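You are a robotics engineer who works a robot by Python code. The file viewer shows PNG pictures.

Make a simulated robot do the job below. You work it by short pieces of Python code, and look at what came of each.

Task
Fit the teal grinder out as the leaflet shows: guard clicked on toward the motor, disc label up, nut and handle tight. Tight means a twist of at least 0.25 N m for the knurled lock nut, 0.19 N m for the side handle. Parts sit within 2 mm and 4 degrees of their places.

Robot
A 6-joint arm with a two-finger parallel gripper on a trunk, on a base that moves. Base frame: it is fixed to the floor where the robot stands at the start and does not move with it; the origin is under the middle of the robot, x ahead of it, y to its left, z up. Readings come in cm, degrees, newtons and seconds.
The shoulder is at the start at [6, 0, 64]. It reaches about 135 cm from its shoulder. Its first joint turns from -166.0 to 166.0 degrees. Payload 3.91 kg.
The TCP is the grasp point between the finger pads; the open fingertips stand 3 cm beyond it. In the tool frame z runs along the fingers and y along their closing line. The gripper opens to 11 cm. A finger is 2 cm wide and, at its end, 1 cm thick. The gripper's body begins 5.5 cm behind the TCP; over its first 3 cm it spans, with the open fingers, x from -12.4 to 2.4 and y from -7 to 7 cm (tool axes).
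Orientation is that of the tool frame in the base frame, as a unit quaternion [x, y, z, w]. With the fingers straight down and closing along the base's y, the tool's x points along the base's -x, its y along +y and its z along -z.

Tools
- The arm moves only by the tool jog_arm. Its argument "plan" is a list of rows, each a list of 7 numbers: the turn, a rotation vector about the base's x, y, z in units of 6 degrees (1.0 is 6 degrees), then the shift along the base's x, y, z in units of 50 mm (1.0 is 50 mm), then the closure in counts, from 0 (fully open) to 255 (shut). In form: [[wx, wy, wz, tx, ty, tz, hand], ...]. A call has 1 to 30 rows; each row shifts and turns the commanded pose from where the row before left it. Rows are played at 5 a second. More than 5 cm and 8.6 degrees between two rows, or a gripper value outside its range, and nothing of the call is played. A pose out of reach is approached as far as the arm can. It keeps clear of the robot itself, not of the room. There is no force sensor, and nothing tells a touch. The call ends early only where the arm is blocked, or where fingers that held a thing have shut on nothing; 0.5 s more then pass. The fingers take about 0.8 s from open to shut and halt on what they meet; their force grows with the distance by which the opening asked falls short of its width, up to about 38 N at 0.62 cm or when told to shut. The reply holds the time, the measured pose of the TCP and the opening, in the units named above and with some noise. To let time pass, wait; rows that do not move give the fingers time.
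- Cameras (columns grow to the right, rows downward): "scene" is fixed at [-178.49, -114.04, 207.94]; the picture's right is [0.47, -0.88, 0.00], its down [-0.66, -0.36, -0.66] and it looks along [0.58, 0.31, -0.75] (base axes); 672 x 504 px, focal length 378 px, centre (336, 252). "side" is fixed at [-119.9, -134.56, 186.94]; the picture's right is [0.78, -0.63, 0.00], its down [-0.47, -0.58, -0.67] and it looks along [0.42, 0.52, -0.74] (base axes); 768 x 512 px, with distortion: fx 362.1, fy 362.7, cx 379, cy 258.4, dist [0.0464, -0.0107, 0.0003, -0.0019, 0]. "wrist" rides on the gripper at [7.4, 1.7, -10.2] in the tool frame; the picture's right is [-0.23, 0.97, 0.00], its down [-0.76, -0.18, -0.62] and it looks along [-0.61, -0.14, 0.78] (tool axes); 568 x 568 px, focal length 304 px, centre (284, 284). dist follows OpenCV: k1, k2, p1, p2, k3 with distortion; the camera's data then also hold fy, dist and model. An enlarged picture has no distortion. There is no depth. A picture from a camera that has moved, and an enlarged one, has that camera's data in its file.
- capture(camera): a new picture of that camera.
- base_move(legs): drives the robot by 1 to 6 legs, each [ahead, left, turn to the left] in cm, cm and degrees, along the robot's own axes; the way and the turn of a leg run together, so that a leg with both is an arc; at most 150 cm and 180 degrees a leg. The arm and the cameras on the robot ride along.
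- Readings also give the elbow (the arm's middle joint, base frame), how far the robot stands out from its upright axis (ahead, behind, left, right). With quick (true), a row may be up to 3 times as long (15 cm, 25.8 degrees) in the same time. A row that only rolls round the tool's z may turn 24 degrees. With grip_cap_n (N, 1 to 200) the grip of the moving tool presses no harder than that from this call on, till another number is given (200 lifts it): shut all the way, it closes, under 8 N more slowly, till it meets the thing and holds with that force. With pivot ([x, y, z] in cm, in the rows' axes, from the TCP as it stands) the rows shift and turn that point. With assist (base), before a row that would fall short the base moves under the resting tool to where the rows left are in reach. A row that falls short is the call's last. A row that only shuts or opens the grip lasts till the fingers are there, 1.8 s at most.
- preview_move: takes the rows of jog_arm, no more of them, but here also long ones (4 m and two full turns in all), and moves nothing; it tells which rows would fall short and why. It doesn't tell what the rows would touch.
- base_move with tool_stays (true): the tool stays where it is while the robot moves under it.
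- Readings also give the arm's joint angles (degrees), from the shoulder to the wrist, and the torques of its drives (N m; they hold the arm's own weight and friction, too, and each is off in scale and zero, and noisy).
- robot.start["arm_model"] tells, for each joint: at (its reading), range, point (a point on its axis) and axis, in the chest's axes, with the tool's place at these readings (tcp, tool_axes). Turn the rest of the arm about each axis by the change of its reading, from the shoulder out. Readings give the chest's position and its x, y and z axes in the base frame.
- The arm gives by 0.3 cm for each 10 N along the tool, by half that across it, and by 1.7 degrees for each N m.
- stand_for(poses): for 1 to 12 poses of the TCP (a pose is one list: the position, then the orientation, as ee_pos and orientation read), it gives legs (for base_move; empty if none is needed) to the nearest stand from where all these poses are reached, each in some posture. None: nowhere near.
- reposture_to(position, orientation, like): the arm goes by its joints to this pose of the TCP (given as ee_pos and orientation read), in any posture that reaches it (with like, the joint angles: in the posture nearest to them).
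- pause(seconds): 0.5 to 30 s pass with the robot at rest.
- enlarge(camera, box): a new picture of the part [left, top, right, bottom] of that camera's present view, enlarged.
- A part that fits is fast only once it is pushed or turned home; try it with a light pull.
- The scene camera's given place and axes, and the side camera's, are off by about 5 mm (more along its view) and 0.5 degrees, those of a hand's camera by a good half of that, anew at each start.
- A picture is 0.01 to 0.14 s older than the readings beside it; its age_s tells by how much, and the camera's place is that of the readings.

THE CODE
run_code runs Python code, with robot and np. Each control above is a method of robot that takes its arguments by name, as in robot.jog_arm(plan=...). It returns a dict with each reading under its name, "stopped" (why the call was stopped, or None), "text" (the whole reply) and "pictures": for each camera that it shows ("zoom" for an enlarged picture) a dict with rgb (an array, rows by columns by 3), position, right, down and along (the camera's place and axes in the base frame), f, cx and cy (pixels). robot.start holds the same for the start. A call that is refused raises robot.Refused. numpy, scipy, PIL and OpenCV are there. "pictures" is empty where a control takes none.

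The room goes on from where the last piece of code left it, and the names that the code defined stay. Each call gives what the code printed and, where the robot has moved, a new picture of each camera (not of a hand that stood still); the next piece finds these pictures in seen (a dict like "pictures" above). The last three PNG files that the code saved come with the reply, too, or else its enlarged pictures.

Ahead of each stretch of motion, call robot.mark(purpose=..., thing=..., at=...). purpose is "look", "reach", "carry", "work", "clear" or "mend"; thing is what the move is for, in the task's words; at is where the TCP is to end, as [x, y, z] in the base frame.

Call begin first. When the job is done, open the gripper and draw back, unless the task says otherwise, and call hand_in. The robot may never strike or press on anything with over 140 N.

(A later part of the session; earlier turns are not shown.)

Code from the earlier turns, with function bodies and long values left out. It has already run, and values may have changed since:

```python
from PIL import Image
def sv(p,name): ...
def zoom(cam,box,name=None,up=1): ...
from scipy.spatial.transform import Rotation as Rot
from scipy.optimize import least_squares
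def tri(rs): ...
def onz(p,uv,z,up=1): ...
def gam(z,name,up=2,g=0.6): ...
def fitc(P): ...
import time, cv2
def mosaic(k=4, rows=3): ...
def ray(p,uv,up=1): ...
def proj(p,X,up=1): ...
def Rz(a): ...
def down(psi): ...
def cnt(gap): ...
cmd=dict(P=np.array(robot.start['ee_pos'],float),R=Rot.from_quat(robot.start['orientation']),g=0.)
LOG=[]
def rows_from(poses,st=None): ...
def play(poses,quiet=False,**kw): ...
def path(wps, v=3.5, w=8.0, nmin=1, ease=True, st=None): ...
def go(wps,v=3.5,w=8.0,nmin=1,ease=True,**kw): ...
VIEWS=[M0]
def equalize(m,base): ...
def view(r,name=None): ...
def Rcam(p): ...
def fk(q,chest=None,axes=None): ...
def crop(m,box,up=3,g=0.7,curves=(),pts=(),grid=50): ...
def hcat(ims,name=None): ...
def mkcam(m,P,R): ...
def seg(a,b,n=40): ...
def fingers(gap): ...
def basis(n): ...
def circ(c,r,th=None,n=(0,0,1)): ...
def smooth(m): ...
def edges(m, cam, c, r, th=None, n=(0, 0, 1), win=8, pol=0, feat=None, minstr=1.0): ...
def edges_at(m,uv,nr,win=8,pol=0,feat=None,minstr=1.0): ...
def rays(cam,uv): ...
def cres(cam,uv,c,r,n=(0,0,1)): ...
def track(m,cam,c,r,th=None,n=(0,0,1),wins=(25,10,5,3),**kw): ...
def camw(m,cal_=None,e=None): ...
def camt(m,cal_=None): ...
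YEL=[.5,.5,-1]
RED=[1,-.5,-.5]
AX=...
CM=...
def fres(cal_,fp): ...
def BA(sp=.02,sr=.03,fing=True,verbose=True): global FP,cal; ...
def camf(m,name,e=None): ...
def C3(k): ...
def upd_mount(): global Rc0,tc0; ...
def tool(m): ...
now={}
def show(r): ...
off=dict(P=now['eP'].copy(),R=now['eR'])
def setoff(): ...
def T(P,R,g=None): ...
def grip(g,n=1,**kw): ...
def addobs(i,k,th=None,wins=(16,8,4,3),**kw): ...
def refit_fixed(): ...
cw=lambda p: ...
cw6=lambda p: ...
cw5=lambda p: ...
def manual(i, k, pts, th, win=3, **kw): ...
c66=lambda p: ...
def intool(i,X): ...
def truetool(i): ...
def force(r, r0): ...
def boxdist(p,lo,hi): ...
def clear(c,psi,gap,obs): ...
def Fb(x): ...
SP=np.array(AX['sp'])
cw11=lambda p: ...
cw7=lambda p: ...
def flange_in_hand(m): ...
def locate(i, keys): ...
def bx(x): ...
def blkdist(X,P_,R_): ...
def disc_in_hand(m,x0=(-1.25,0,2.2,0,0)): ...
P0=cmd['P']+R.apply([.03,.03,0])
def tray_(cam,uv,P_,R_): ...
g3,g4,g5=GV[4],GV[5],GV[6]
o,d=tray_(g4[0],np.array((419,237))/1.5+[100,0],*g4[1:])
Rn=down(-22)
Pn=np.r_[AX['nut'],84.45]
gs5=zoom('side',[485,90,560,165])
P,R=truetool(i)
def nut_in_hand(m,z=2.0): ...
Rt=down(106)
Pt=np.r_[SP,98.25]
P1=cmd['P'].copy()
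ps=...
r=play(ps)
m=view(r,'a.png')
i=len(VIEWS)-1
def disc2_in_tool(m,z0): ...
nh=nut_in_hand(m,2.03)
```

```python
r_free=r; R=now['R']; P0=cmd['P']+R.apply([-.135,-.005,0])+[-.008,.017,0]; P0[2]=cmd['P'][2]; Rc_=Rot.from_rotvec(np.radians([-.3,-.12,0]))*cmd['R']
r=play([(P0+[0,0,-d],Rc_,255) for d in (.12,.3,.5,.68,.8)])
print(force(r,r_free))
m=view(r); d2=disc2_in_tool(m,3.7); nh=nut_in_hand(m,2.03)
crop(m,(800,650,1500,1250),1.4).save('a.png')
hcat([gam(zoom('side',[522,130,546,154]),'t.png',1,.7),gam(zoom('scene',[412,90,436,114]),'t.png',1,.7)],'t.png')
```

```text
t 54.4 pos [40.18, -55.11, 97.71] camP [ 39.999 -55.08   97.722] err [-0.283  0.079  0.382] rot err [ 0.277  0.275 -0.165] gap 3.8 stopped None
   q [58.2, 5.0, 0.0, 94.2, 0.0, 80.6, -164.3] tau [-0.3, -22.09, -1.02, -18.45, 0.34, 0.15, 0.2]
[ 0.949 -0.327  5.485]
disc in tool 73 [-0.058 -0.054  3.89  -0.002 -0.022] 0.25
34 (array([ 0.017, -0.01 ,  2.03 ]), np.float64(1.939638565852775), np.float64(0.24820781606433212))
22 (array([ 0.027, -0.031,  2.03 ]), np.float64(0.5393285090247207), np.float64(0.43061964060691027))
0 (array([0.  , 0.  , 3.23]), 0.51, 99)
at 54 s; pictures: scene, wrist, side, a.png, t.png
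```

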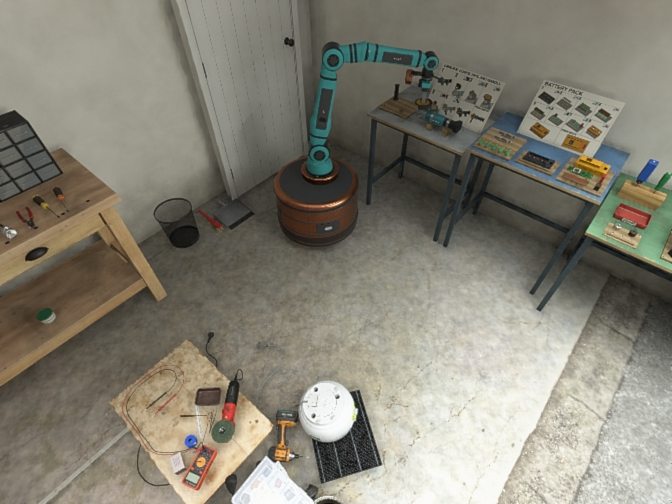

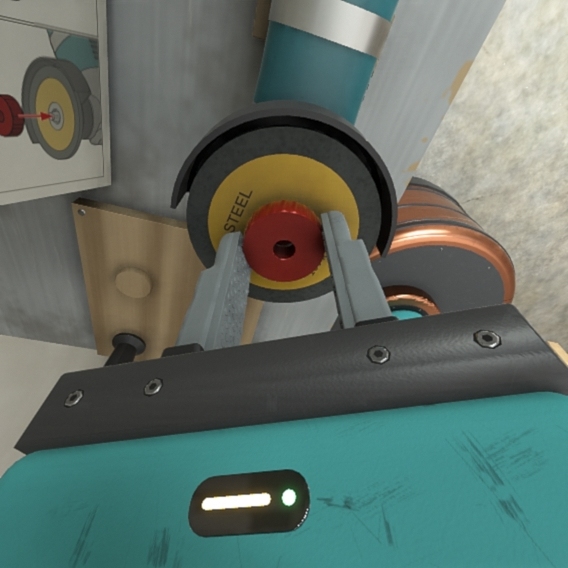

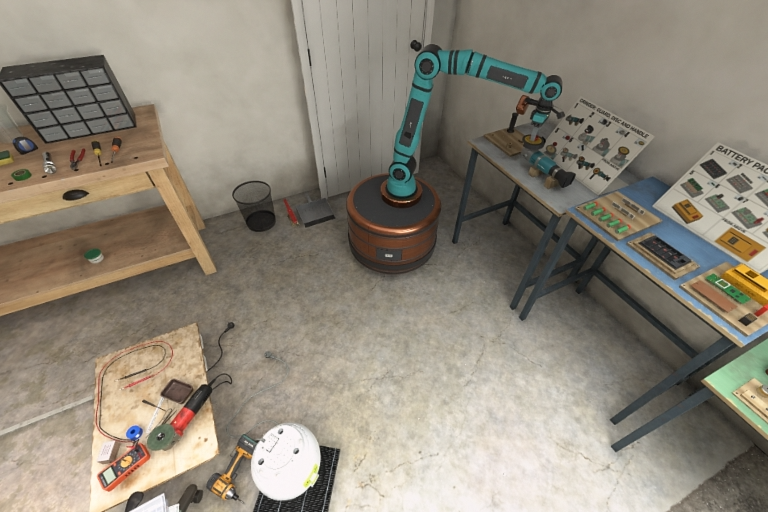

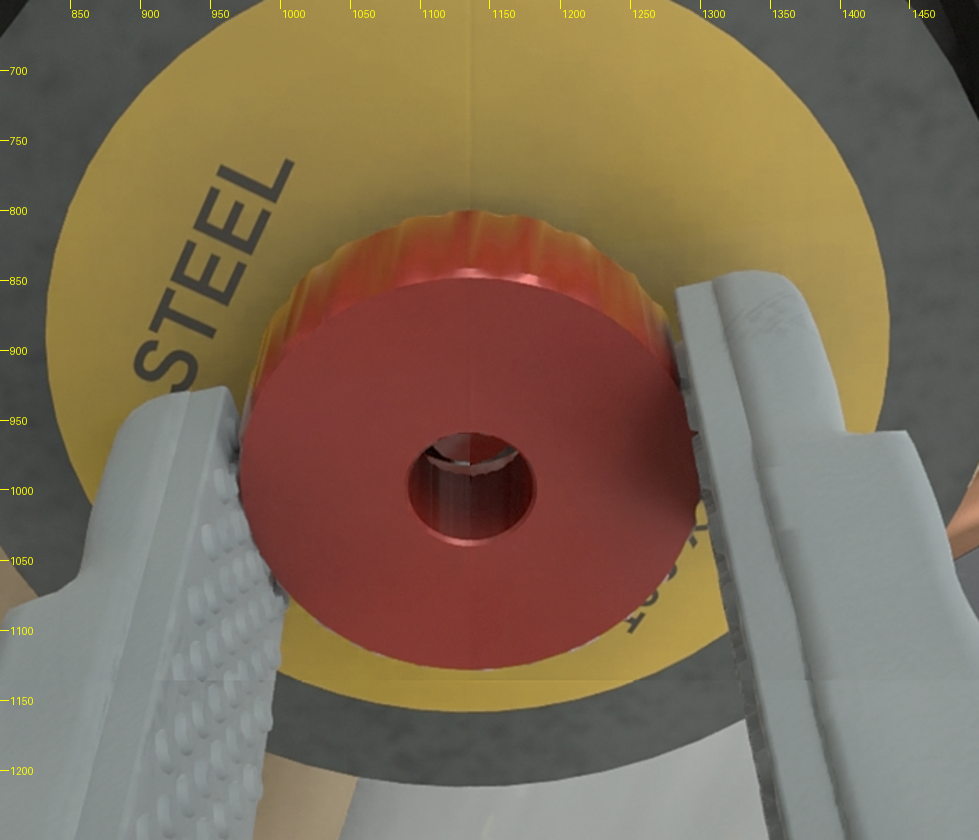

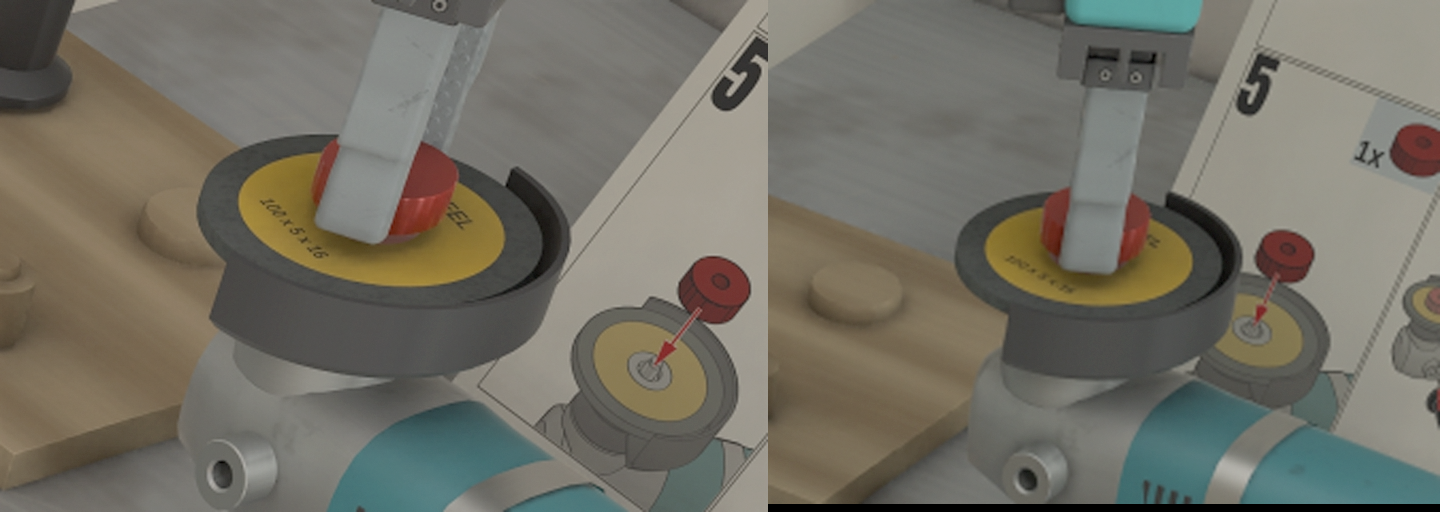

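```python
def rollposes(total,g,step=22.,st=None,ease=True):
    st=st or cmd; n=max(1,int(np.ceil(abs(total)/step))); wt=np.ones(n)
    if ease and n>=3: wt=np.r_[.5,np.ones(n-1),.5]
    return [(st['P'].copy(),st['R']*Rz(a),g) for a in np.cumsum(wt)/wt.sum()*total]
robot.mark(purpose='work',thing='lock nut',at=[40.2,-55.22,97.1])
ps=rollposes(329,255); print(len(ps),robot.preview_move(plan=rows_from(ps))['text'])
r=play(ps)
print(force(r,r_free)); print(r['text'])
m=view(r); d2=disc2_in_tool(m,3.7); nh=nut_in_hand(m,2.03)
crop(m,(700,550,1600,1300),1.2).save('a.png')
hcat([gam(zoom('side',[522,130,546,154]),'t.png',1,.7),gam(zoom('scene',[412,90,436,114]),'t.png',1,.7)],'t.png')
```

```text
16 every row is in reach
t 58.1 pos [40.26, -55.06, 97.68] camP [ 40.099 -55.176  97.543] err [-0.182 -0.017  0.203] rot err [0.173 0.313 0.212] gap 3.8 stopped None
   q [58.2, 5.0, 0.0, 94.4, -0.2, 80.5, 164.5] tau [0.33, -23.66, -0.49, -18.47, 0.81, 1.03, 0.05]
[ 3.069 -1.897  4.338]
t: 58.1
ee_pos: [40.26, -55.06, 97.68]
orientation: [0.932, -0.364, -0.001, 0.002]
finger_gap: 3.8
joint angles: [58.2, 5.0, 0.0, 94.4, -0.2, 80.5, 164.5]
joint torques: [0.33, -23.66, -0.49, -18.47, 0.81, 1.03, 0.05]
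elbow: [10.85, -7.98, 122.72]
joints allow a turn about the tool's z of: [0.0, -330.0]
robot x, y, heading: [-0.27, 0.09, -0.0]
stands out: [46.6, 30.5, 30.5, 63.9]
chest position: [6.22, -0.1, 63.98]
chest axes: [[1.0, 0.0001, -0.0022], [-0.0001, 1.0, 0.0022], [0.0022, -0.0022, 1.0]]
disc in tool 73 [-0.019 -0.061  3.728  0.085  0.062] 0.61
34 (array([ 0.007, -0.006,  2.03 ]), np.float64(1.933831846859678), np.float64(0.19558998894042262))
23 (array([0.002, 0.025, 2.03 ]), np.float64(0.5601537631420366), np.float64(0.6365341561608623))
0 (array([0.  , 0.  , 3.23]), 0.51, 99)
at 58 s; pictures: scene, wrist, side, a.png, t.png
```

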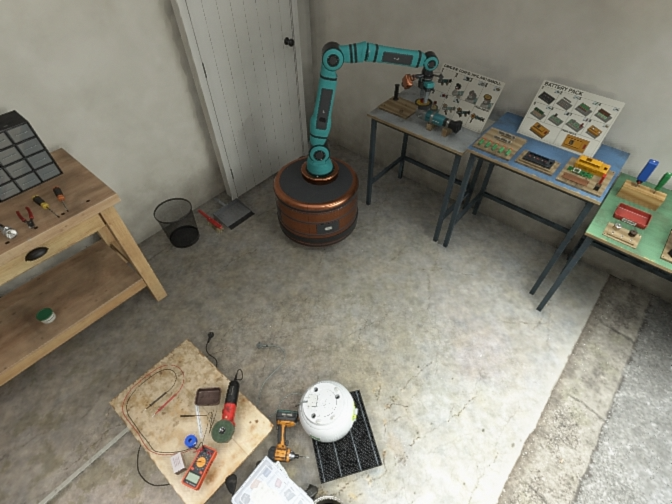

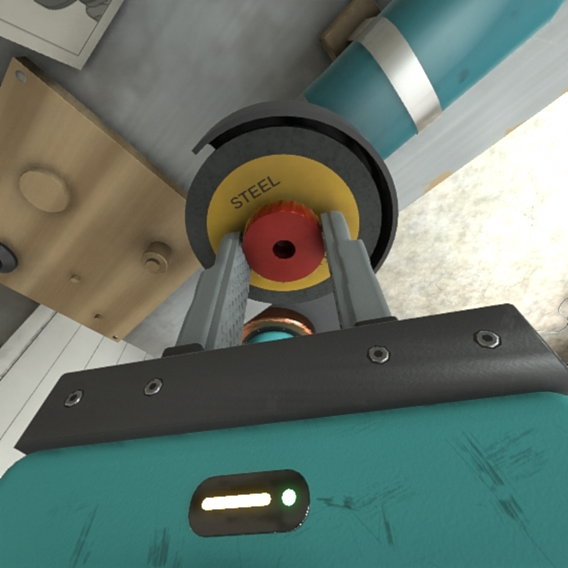

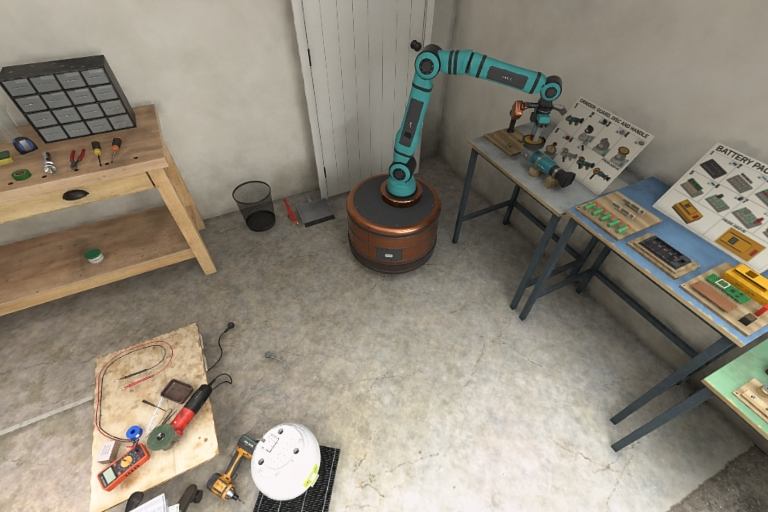

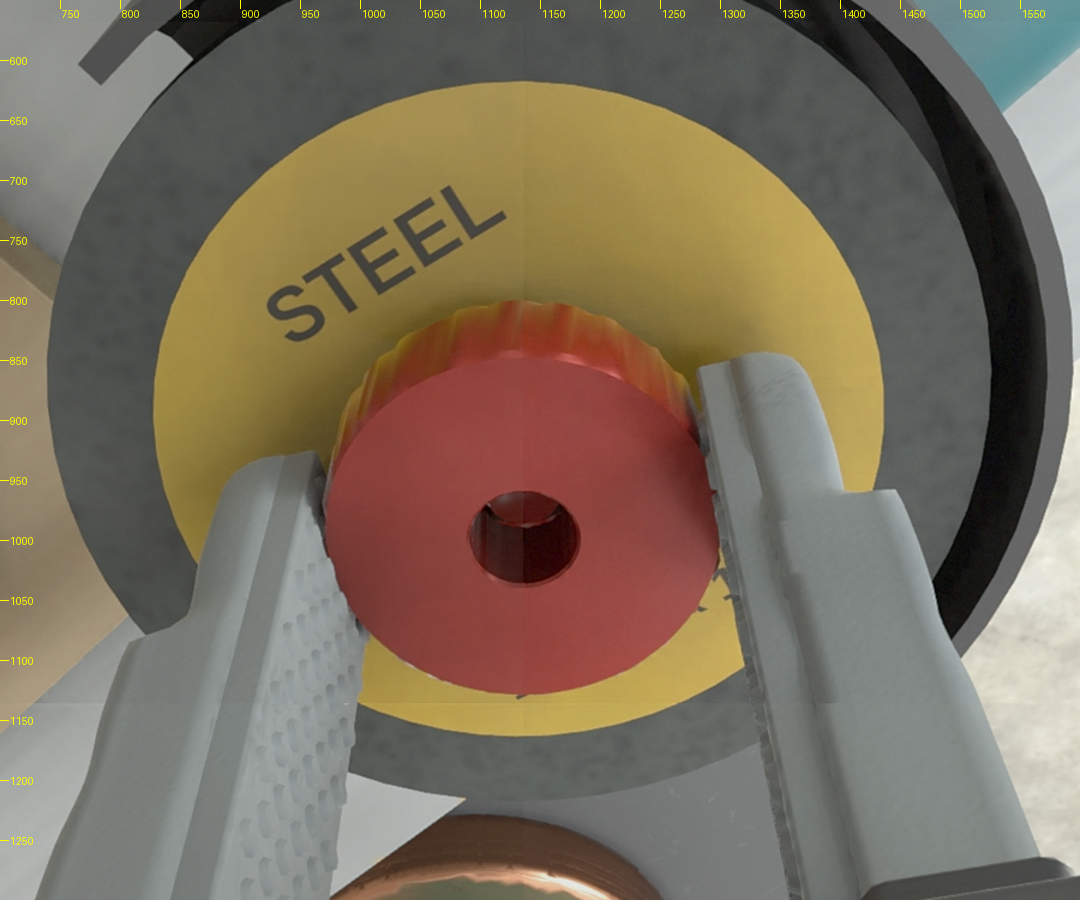

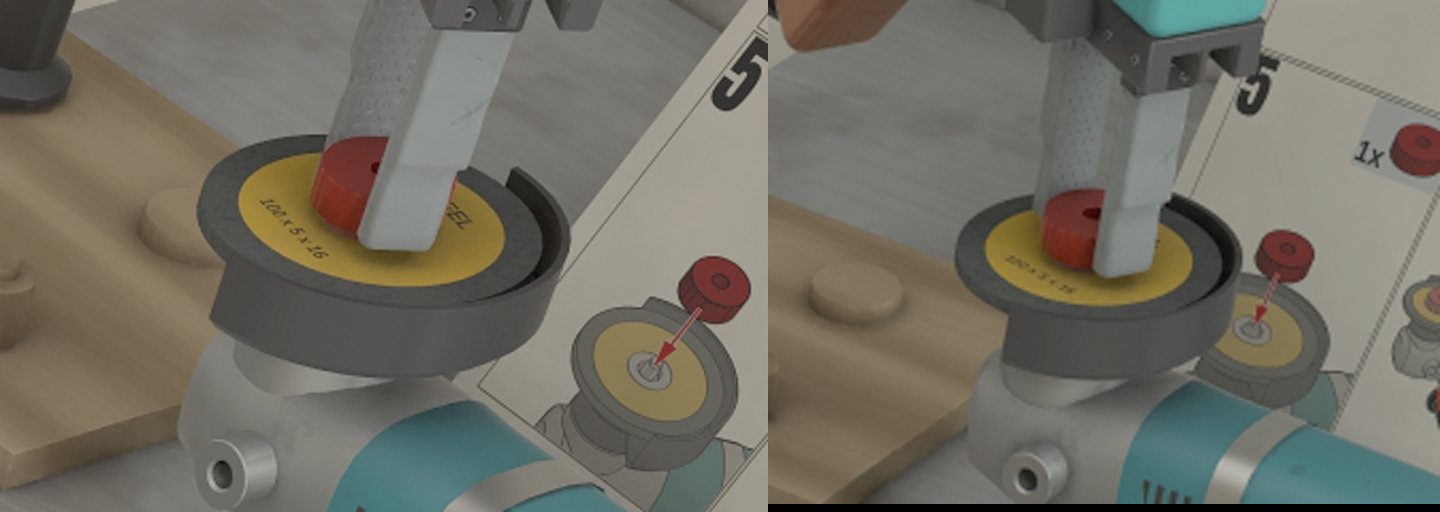

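```python
ps=[(cmd['P']+[0,0,.1],cmd['R'],cnt(5.0)),(cmd['P']+[0,0,.1],cmd['R'],cnt(5.0))]
r=play(ps,quiet=True); print(r['finger_gap'],r['t'])
r=play(rollposes(-329,cnt(5.0),step=23.5)); r_free=r
m=view(r); d2=disc2_in_tool(m,3.7); nh=nut_in_hand(m,d2[2]-1.70)
crop(m,(700,550,1600,1300),1.2).save('a.png')
```

```text
4.99 58.9
t 62.3 pos [40.11, -54.93, 97.52] camP [ 40.009 -55.076  97.564] err [-0.273  0.083  0.124] rot err [ 0.277 -0.165  0.378] gap 4.99 stopped None
   q [58.4, 4.8, 0.0, 94.6, 0.3, 80.1, -164.9] tau [0.46, -25.11, -0.24, -20.97, 0.15, 0.13, 0.21]
disc in tool 73 [ 0.011 -0.048  3.714 -0.197 -0.191] 1.38
34 (array([ 0.077, -0.008,  2.014]), np.float64(1.9504510216798794), np.float64(0.2563053039641524))
17 (array([ 0.022, -0.018,  2.014]), np.float64(0.6068228122418589), np.float64(0.40672734716565856))
17 (array([0.226, 0.054, 3.214]), np.float64(0.7115676367912612), np.float64(0.5969209995092728))
at 62 s; pictures: scene, wrist, side, a.png
```

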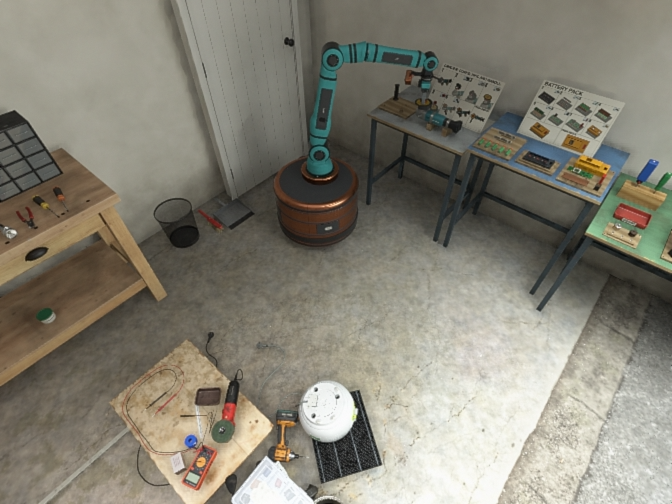

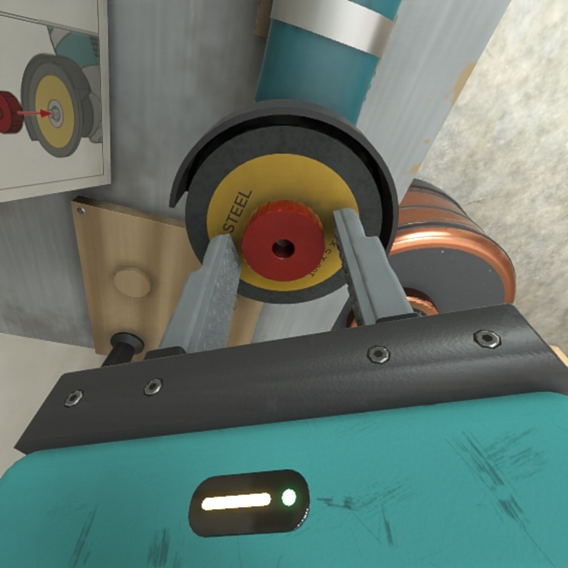

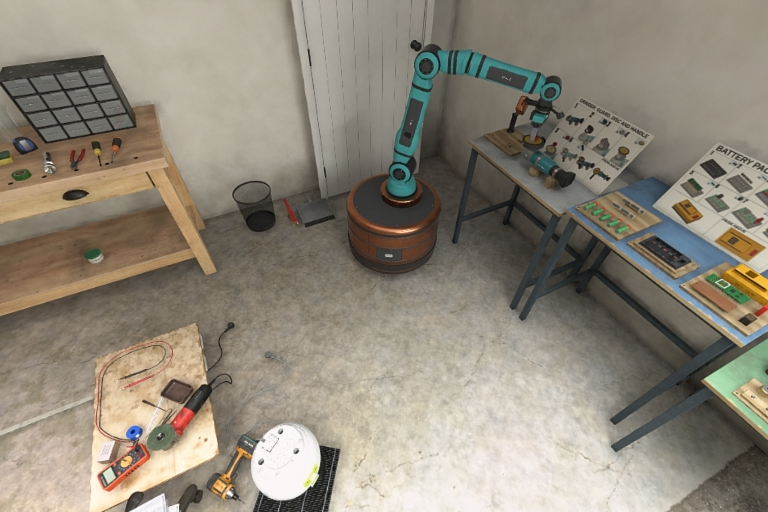

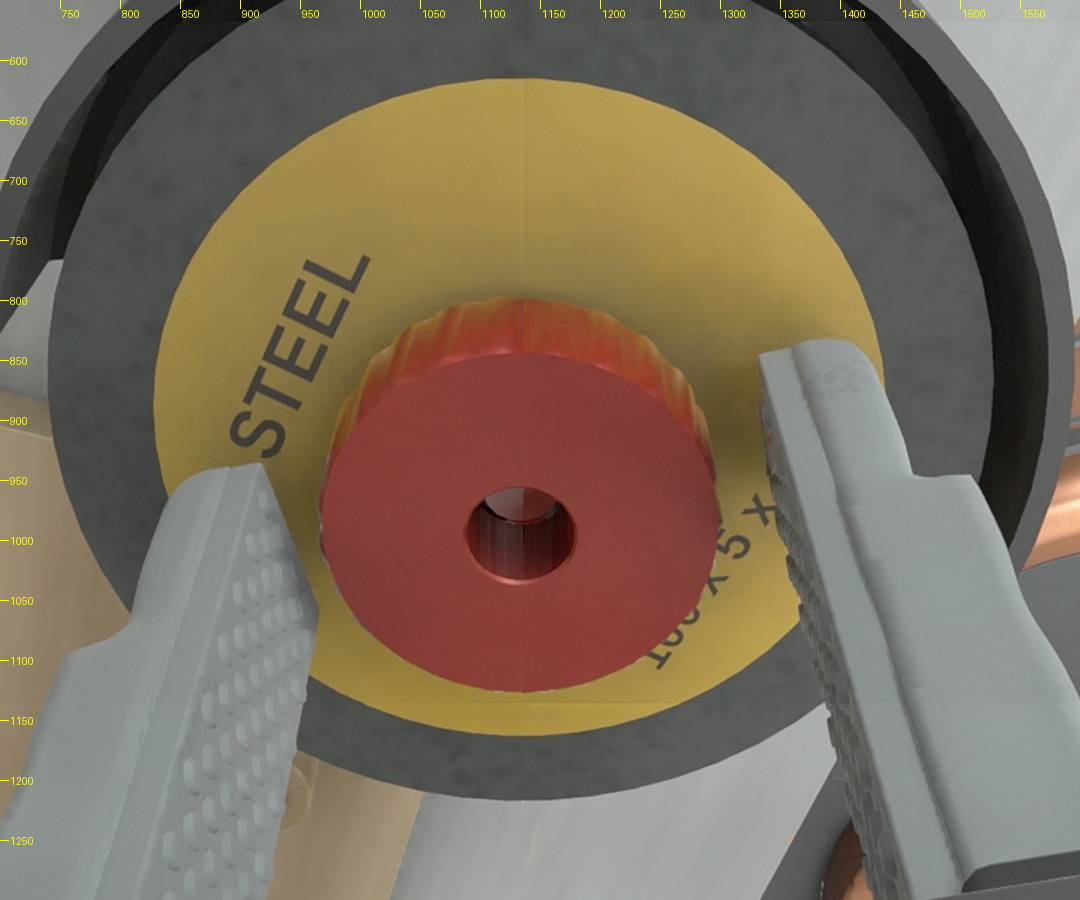

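```python
P0=cmd['P']+now['R'].apply([.055,0,0])
r=play([(P0,cmd['R'],cnt(4.4)),(P0,cmd['R'],255)],quiet=True); print(r['finger_gap'],r['t'])
def screwposes(total,adv,g=255,step=22.):
    ps=rollposes(total,g,step); z=cmd['R'].apply([0,0,1]); a=np.cumsum(np.linalg.norm(np.array(rows_from(ps))[:,:3],axis=1)); a/=a[-1]
    return [(p+z*adv*f,R_,g_) for (p,R_,g_),f in zip(ps,a)]
try:
    r=play(screwposes(329,.2)); HELIX=True
except robot.Refused as e:
    print('refused',e); HELIX=False
    st=dict(P=cmd['P']+[0,0,-.17],R=cmd['R']*Rz(8),g=255)
    r=play([(st['P'],st['R'],255)]+rollposes(321,255,st=st))
print(force(r,r_free))
m=view(r); d2=disc2_in_tool(m,3.55); nh=nut_in_hand(m,2.02)
crop(m,(700,550,1600,1300),1.0).save('a.png')
```

```text
3.75 63.6
t 67.3 pos [40.15, -55.23, 97.45] camP [ 40.181 -55.188  97.359] err [-0.117  0.024  0.119] rot err [0.421 0.404 0.126] gap 3.75 stopped None
   q [58.2, 5.1, 0.0, 94.4, -0.1, 80.5, 164.6] tau [-1.2, -24.35, -1.55, -21.03, 0.32, -0.49, 0.18]
[-2.877 -0.235  0.491]
disc in tool 73 [-0.015 -0.055  3.597  0.036  0.126] 0.78
34 (array([ 0.027, -0.002,  2.02 ]), np.float64(1.9403357771811347), np.float64(0.16051718621652633))
25 (array([0.078, 0.008, 2.02 ]), np.float64(0.4994994841540284), np.float64(0.44994265495658065))
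10 (array([ 0.303, -0.25 ,  3.22 ]), np.float64(0.6599104850161818), np.float64(0.31140113626571125))
at 67 s; pictures: scene, wrist, side, a.png
```

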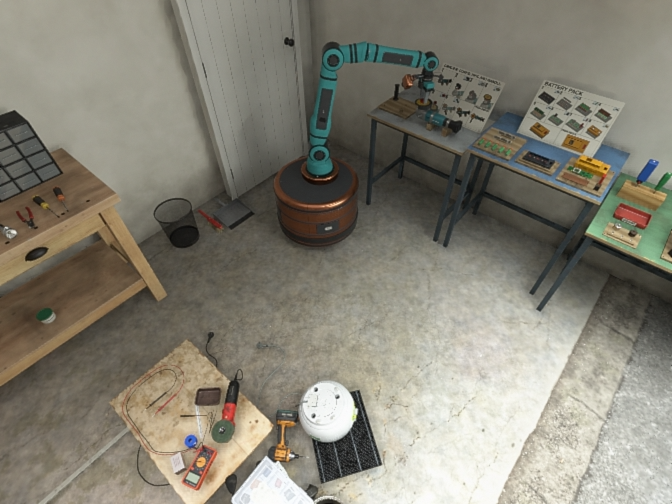

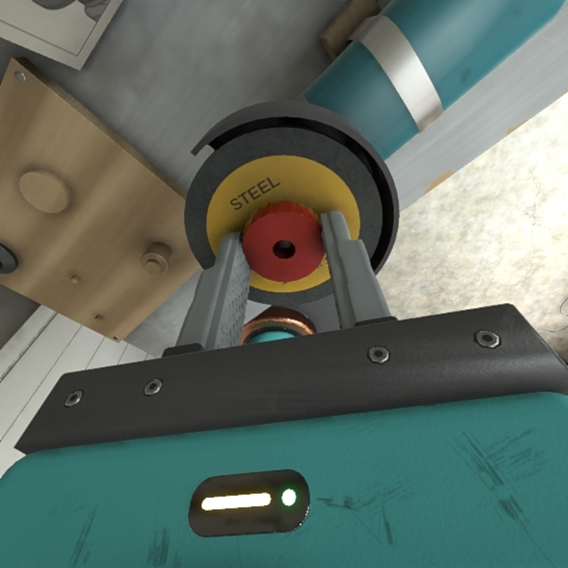

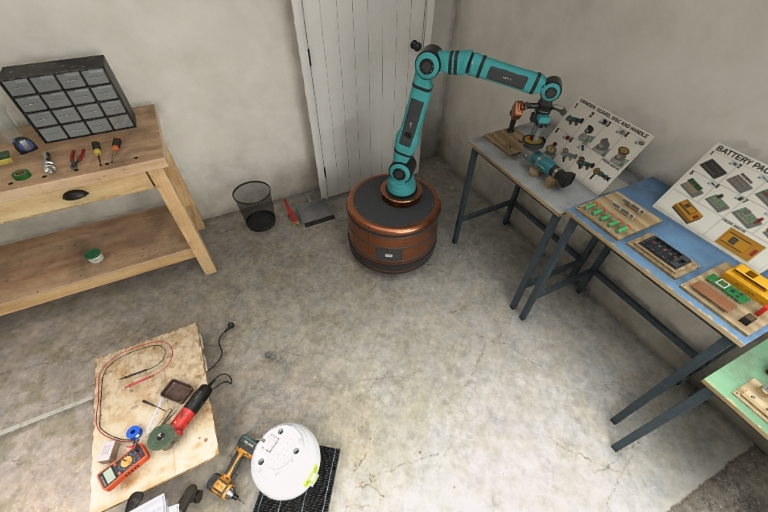

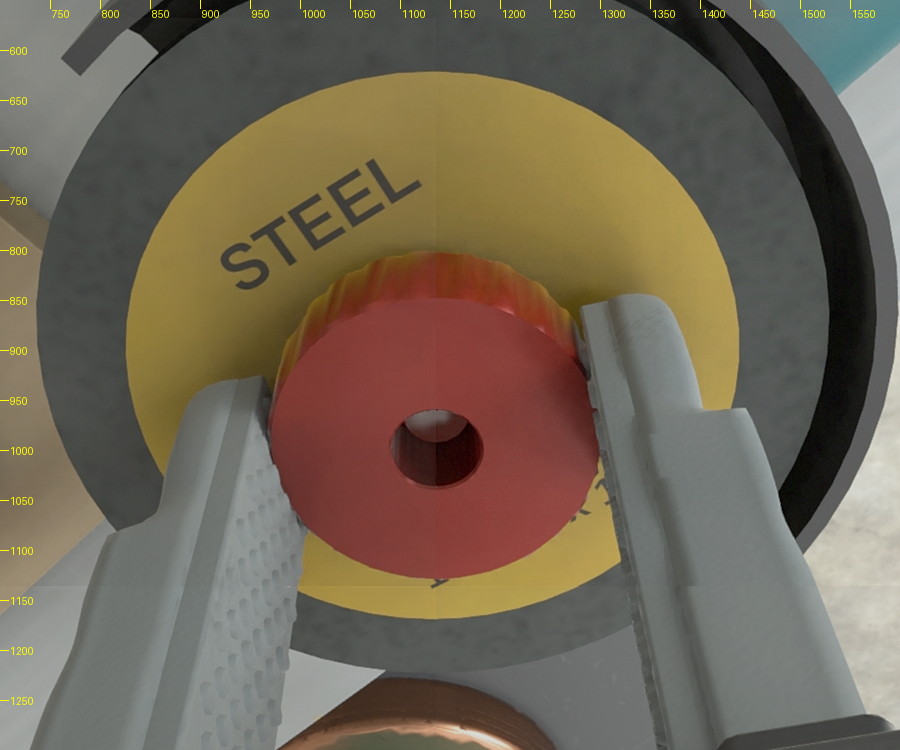

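```python
def stroke(back,fwd,adv,gopen,gnear,cap):
    r=play([(cmd['P'],cmd['R'],gopen)]+rollposes(-back,gopen,step=23.5),quiet=True); rf=r
    if r['stopped']: return r,rf
    r=play([(cmd['P'],cmd['R'],255)]+screwposes(fwd,adv),grip_cap_n=cap); print('   free tau7',rf['joint torques'][6],'F',force(r,rf))
    return r,rf
for k in range(2):
    r,r_free=stroke(329,329,.14,cnt(5.0),cnt(4.4),15)
    m=view(r); d2=disc2_in_tool(m,3.45); nh=nut_in_hand(m,2.02)
    if r['stopped'] or abs(r['joint torques'][6])>.35: break
crop(m,(700,550,1600,1300),1.0).save('a.png')
hcat([gam(zoom('side',[522,130,546,154]),'t.png',1,.7),gam(zoom('scene',[412,90,436,114]),'t.png',1,.7)],'t.png')
```

```text
t 76.1 pos [40.24, -55.15, 97.23] camP [ 40.184 -55.111  97.313] err [-0.114  0.102  0.212] rot err [-0.136  0.222  0.415] gap 3.82 stopped None
   q [58.2, 4.9, 0.0, 94.8, -0.2, 79.7, 164.4] tau [-0.1, -26.77, -0.62, -19.29, 0.87, 1.25, 0.02]
   free tau7 0.04 F [ 0.675 -3.62   1.176]
disc in tool 73 [-0.067 -0.056  3.395  0.123 -0.202] 1.3
34 (array([-0.065, -0.015,  2.02 ]), np.float64(1.9463989350505566), np.float64(0.2477448325606759))
24 (array([-0.002,  0.004,  2.02 ]), np.float64(0.5140732192749877), np.float64(0.22500835580888998))
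19 (array([ 0.052, -0.154,  3.22 ]), np.float64(0.6271245658001187), np.float64(0.5360112419479498))
t 85.1 pos [40.12, -55.09, 96.96] camP [ 40.067 -55.13   97.062] err [-0.232  0.084  0.101] rot err [0.003 0.458 0.477] gap 3.81 stopped None
   q [58.2, 5.0, 0.0, 94.9, -0.2, 79.8, 164.3] tau [0.14, -24.19, -0.36, -20.98, 0.83, 0.11, 0.06]
   free tau7 0.14 F [-1.668 -0.335  0.421]
disc in tool 73 [-0.017 -0.054  3.233  0.129 -0.011] 0.82
34 (array([-0.038, -0.011,  2.02 ]), np.float64(1.9443330547631072), np.float64(0.291684741872046))
24 (array([0.011, 0.   , 2.02 ]), np.float64(0.528414176562874), np.float64(0.15990740533828665))
0 (array([0.  , 0.  , 3.22]), 0.51, 99)
at 85 s; pictures: scene, wrist, side, a.png, t.png
```

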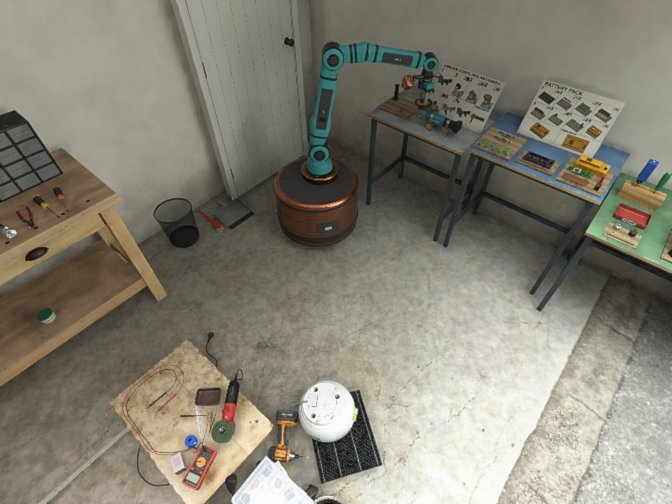

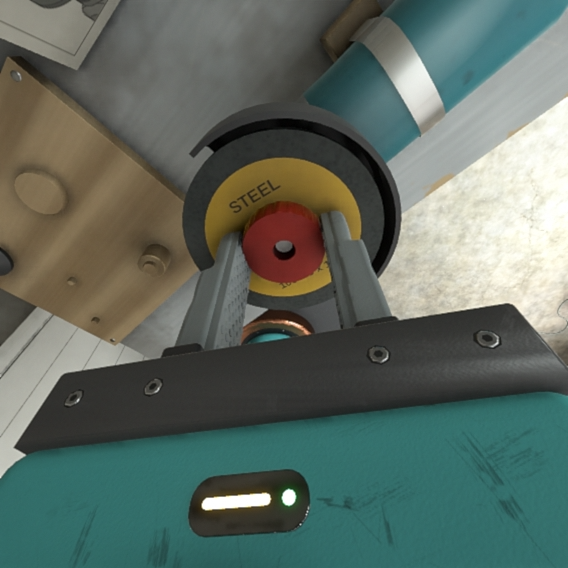

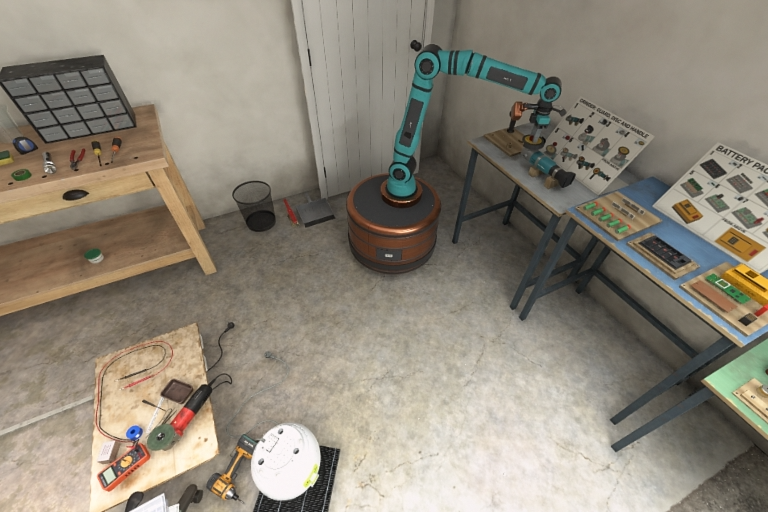

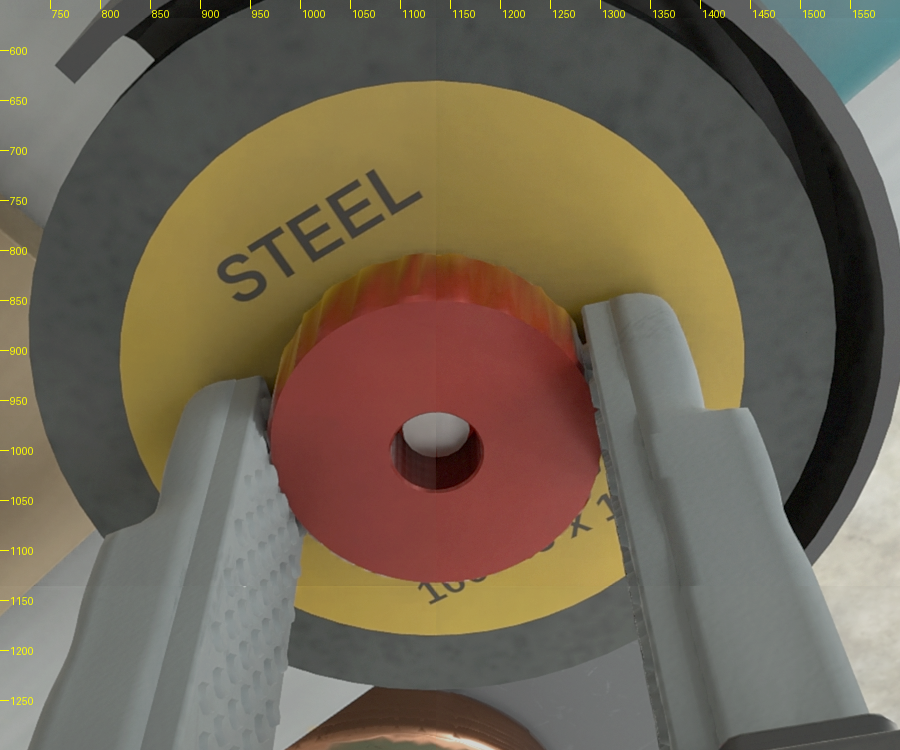

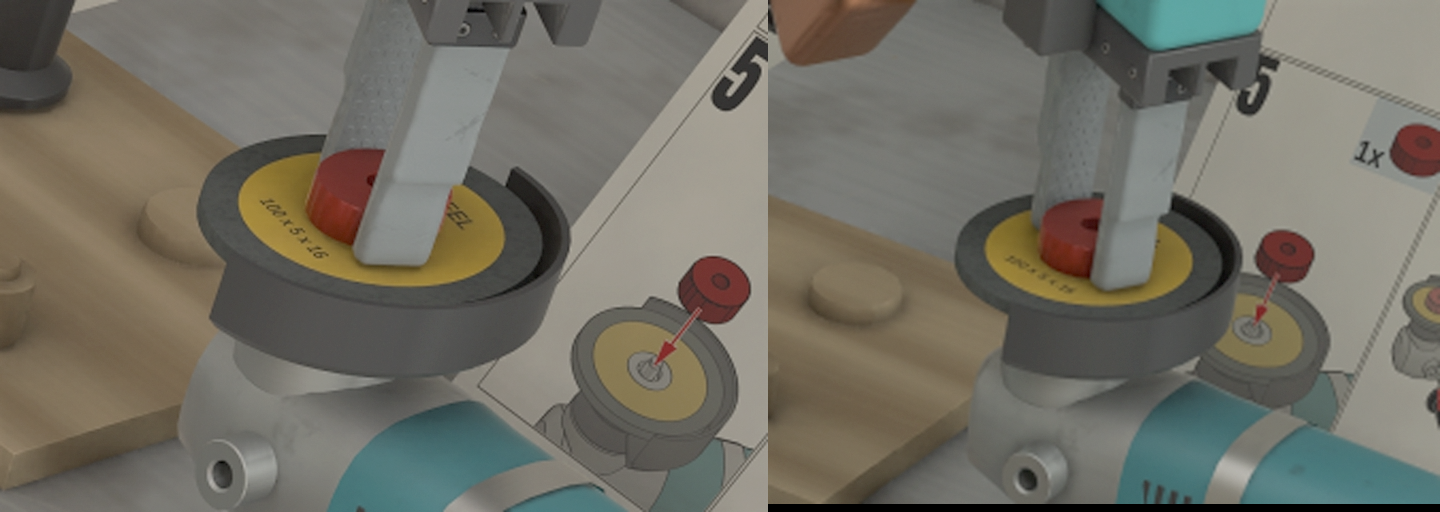

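```python
r=play([(cmd['P']+[0,0,.06],cmd['R'],cnt(5.0))],quiet=True) if False else None
st=dict(P=cmd['P']+[0,0,.06],R=cmd['R'],g=cnt(5.0))
r=play([(st['P'],st['R'],cnt(5.0)),(st['P'],st['R'],cnt(5.0))]+rollposes(-329,cnt(5.0),step=23.5,st=st),quiet=True); r_free=r; print(r['finger_gap'],r['joint torques'])
r=play([(cmd['P'],cmd['R'],255)]+screwposes(170,.07),grip_cap_n=15); tot=170
def wz(box=(200,160,370,330)): return robot.enlarge(camera='wrist',box=list(box))['pictures']['zoom']
ims=[wz()]
while abs(r['joint torques'][6]-.07)<.22 and tot<320 and not r['stopped']:
    r=play(screwposes(30,.012,step=15)); tot+=30; ims.append(wz())
print(tot)
hcat([gam(z,'t.png',1,.7) for z in ims[-3:]],'t.png')
```

```text
5.04 [0.48, -25.86, -1.01, -21.01, 0.3, 0.32, 0.07]
t 92.5 pos [40.15, -55.1, 96.96] camP [ 40.259 -55.191  97.031] err [-0.04   0.024  0.081] rot err [-0.187  0.085  0.181] gap 3.84 stopped None
   q [58.2, 4.9, 0.0, 95.0, -0.1, 79.5, 5.4] tau [-1.01, -25.43, -0.5, -21.35, 0.43, -0.41, 0.01]
t 93.9 pos [40.17, -55.07, 96.93] camP [ 40.232 -55.111  96.954] err [-0.067  0.104  0.016] rot err [0.053 0.217 0.238] gap 3.83 stopped None
   q [58.2, 5.0, 0.0, 94.9, -0.1, 79.8, 35.5] tau [1.92, -25.58, -0.8, -22.68, -0.47, -0.34, -0.03]
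t 95.0 pos [40.17, -55.12, 96.92] camP [ 40.223 -55.143  97.116] err [-0.076  0.072  0.19 ] rot err [-0.046  0.088  0.542] gap 3.84 stopped None
   q [58.2, 5.0, 0.0, 95.0, -0.1, 79.6, 65.2] tau [-0.76, -24.36, -0.9, -20.7, 0.03, 0.0, 0.01]
t 96.3 pos [40.12, -55.16, 96.92] camP [ 40.213 -55.062  97.024] err [-0.087  0.153  0.109] rot err [0.156 0.488 0.121] gap 3.84 stopped None
   q [58.2, 5.1, 0.0, 94.8, -0.3, 79.9, 95.7] tau [-0.23, -24.65, -0.02, -20.86, 0.16, 0.03, 0.08]
t 97.6 pos [40.11, -55.15, 96.92] camP [ 40.106 -55.212  96.925] err [-0.193  0.003  0.023] rot err [0.038 0.304 0.441] gap 3.86 stopped None
   q [58.2, 5.0, 0.0, 95.0, -0.1, 79.7, 125.2] tau [-1.64, -25.59, 0.09, -20.21, 0.41, 1.33, 0.02]
t 98.8 pos [40.08, -55.13, 96.92] camP [ 40.082 -55.171  96.924] err [-0.217  0.044  0.033] rot err [0.196 0.21  0.174] gap 3.84 stopped None
   q [58.3, 5.0, 0.0, 95.0, 0.0, 79.7, 155.5] tau [-0.45, -23.53, -1.34, -20.47, 0.72, 0.14, -0.01]
320
at 99 s; pictures: scene, wrist, side, t.png
```

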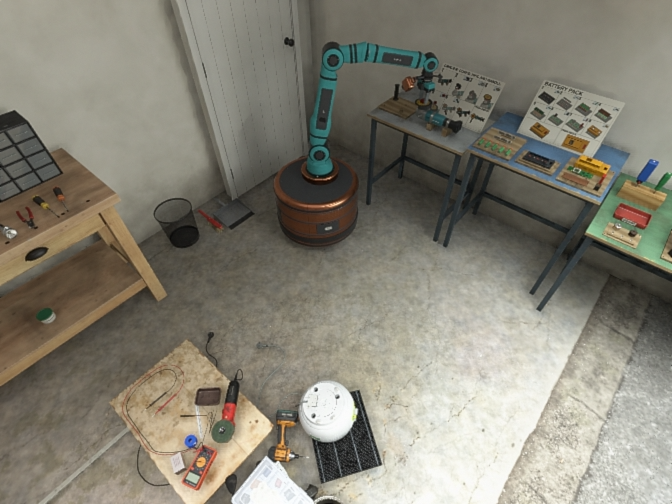

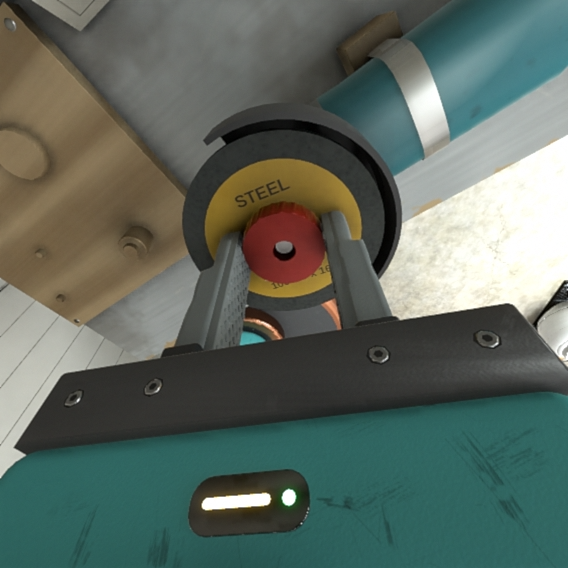

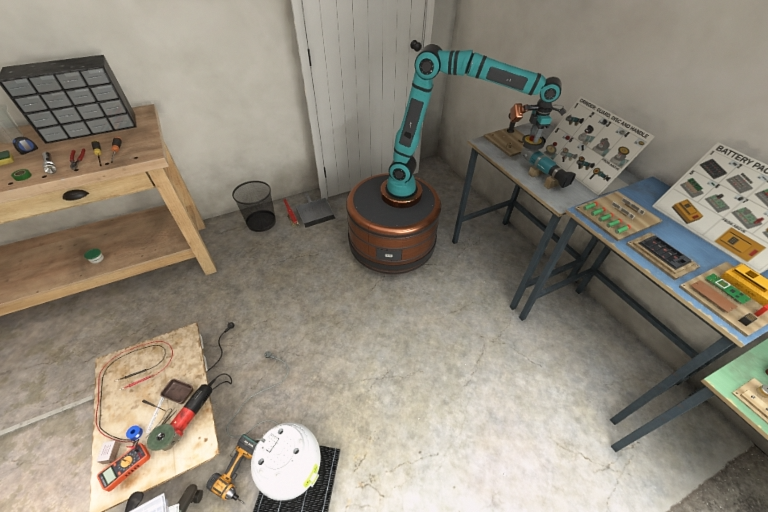

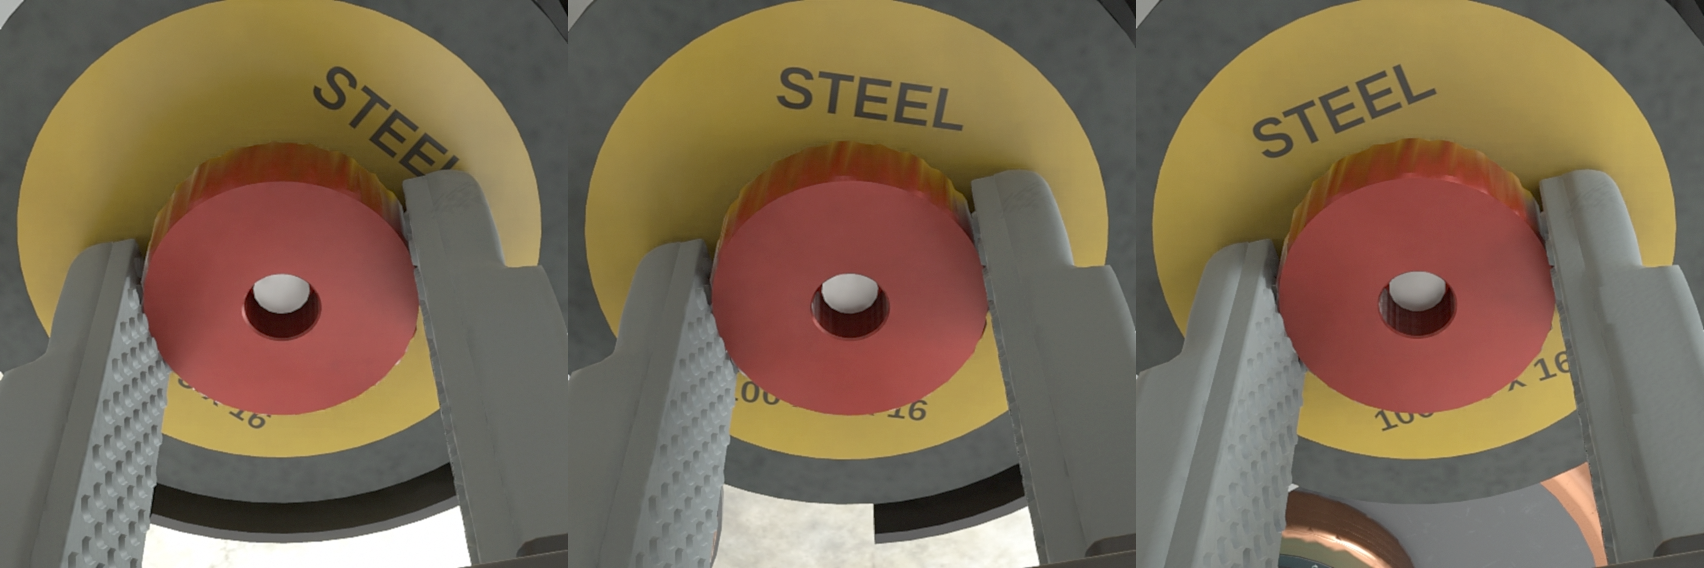

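```python
def unwrap(z,c,zs=(2.0,3.3),rr=1.98,a=np.arange(-50,80,.15)):
    ct=camt(z); rows=[]
    for zz in np.linspace(zs[0],zs[1],90):
        uv=proj(ct,circ([c[0],c[1],zz],rr,a)); rows.append(cv2.remap(z['rgb'],(uv[:,0]-.5).astype(np.float32)[None],(uv[:,1]-.5).astype(np.float32)[None],cv2.INTER_CUBIC)[0])
    return np.array(rows)
out=[]
for z in ims:
    ct=camt(z); a=track(z,ct,[0,0,2.0],1.95,np.arange(140,240,3),wins=(12,6,3),pol=-1,feat=RED); d=disc2_in_tool(z,3.2); print(a[1:])
    out.append(unwrap(z,a[1],(1.8,3.5))); out.append(np.zeros((4,out[-1].shape[1],3),np.uint8))
o=np.concatenate(out).astype(float); o=np.clip(o*[1.4,2.2,2.2],0,255).astype(np.uint8)
Image.fromarray(o).resize((1500,1000),Image.BICUBIC).save('a.png')
for L in LOG[-16:]: print(L['r']['t'],L['r']['finger_gap'],L['r']['joint angles'][6],L['r']['joint torques'][4:])
print(np.mean([L['r']['joint torques'][6] for L in LOG[:25]]),np.std([L['r']['joint torques'][6] for L in LOG[:25]]))
```

```text
disc in tool 63 [-0.069  0.027  3.238 -0.008  0.238] 0.85
(array([-0.066,  0.004,  2.   ]), np.float64(1.9528671455885316), np.float64(0.21795483470680155))
disc in tool 64 [-0.087  0.018  3.197 -0.043  0.153] 0.71
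(array([-0.121,  0.003,  2.   ]), np.float64(1.960241122188049), np.float64(0.2613533740181533))
disc in tool 63 [-0.033 -0.007  3.181  0.075  0.219] 1.0
(array([-0.082, -0.002,  2.   ]), np.float64(1.959274769819949), np.float64(0.25516373943069454))
disc in tool 63 [-0.023 -0.027  3.148  0.027  0.264] 1.14
(array([-0.086, -0.005,  2.   ]), np.float64(1.9645099578239553), np.float64(0.30058770818531116))
disc in tool 63 [-0.049 -0.039  3.147  0.084  0.022] 0.56
(array([-0.087, -0.005,  2.   ]), np.float64(1.968467922704407), np.float64(0.20046811960684446))
disc in tool 63 [-0.032 -0.043  3.147  0.024 -0.09 ] 0.41
(array([-0.048,  0.001,  2.   ]), np.float64(1.9697118120375499), np.float64(0.27799402072641466))
58.1 3.8 164.5 [0.81, 1.03, 0.05]
58.9 4.99 164.6 [0.23, 0.32, 0.13]
62.3 4.99 -164.9 [0.15, 0.13, 0.21]
63.6 3.75 -164.8 [0.38, -0.23, 0.18]
67.3 3.75 164.6 [0.32, -0.49, 0.18]
71.3 4.98 -164.9 [0.11, 0.29, 0.04]
76.1 3.82 164.4 [0.87, 1.25, 0.02]
80.3 5.02 -164.6 [0.08, 0.36, 0.14]
85.1 3.81 164.3 [0.83, 0.11, 0.06]
89.3 5.04 -164.8 [0.3, 0.32, 0.07]
92.5 3.84 5.4 [0.43, -0.41, 0.01]
93.9 3.83 35.5 [-0.47, -0.34, -0.03]
95.0 3.84 65.2 [0.03, 0.0, 0.01]
96.3 3.84 95.7 [0.16, 0.03, 0.08]
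97.6 3.86 125.2 [0.41, 1.33, 0.02]
98.8 3.84 155.5 [0.72, 0.14, -0.01]
0.06880000000000001 0.05085823433820722
at 99 s; pictures: a.png
```

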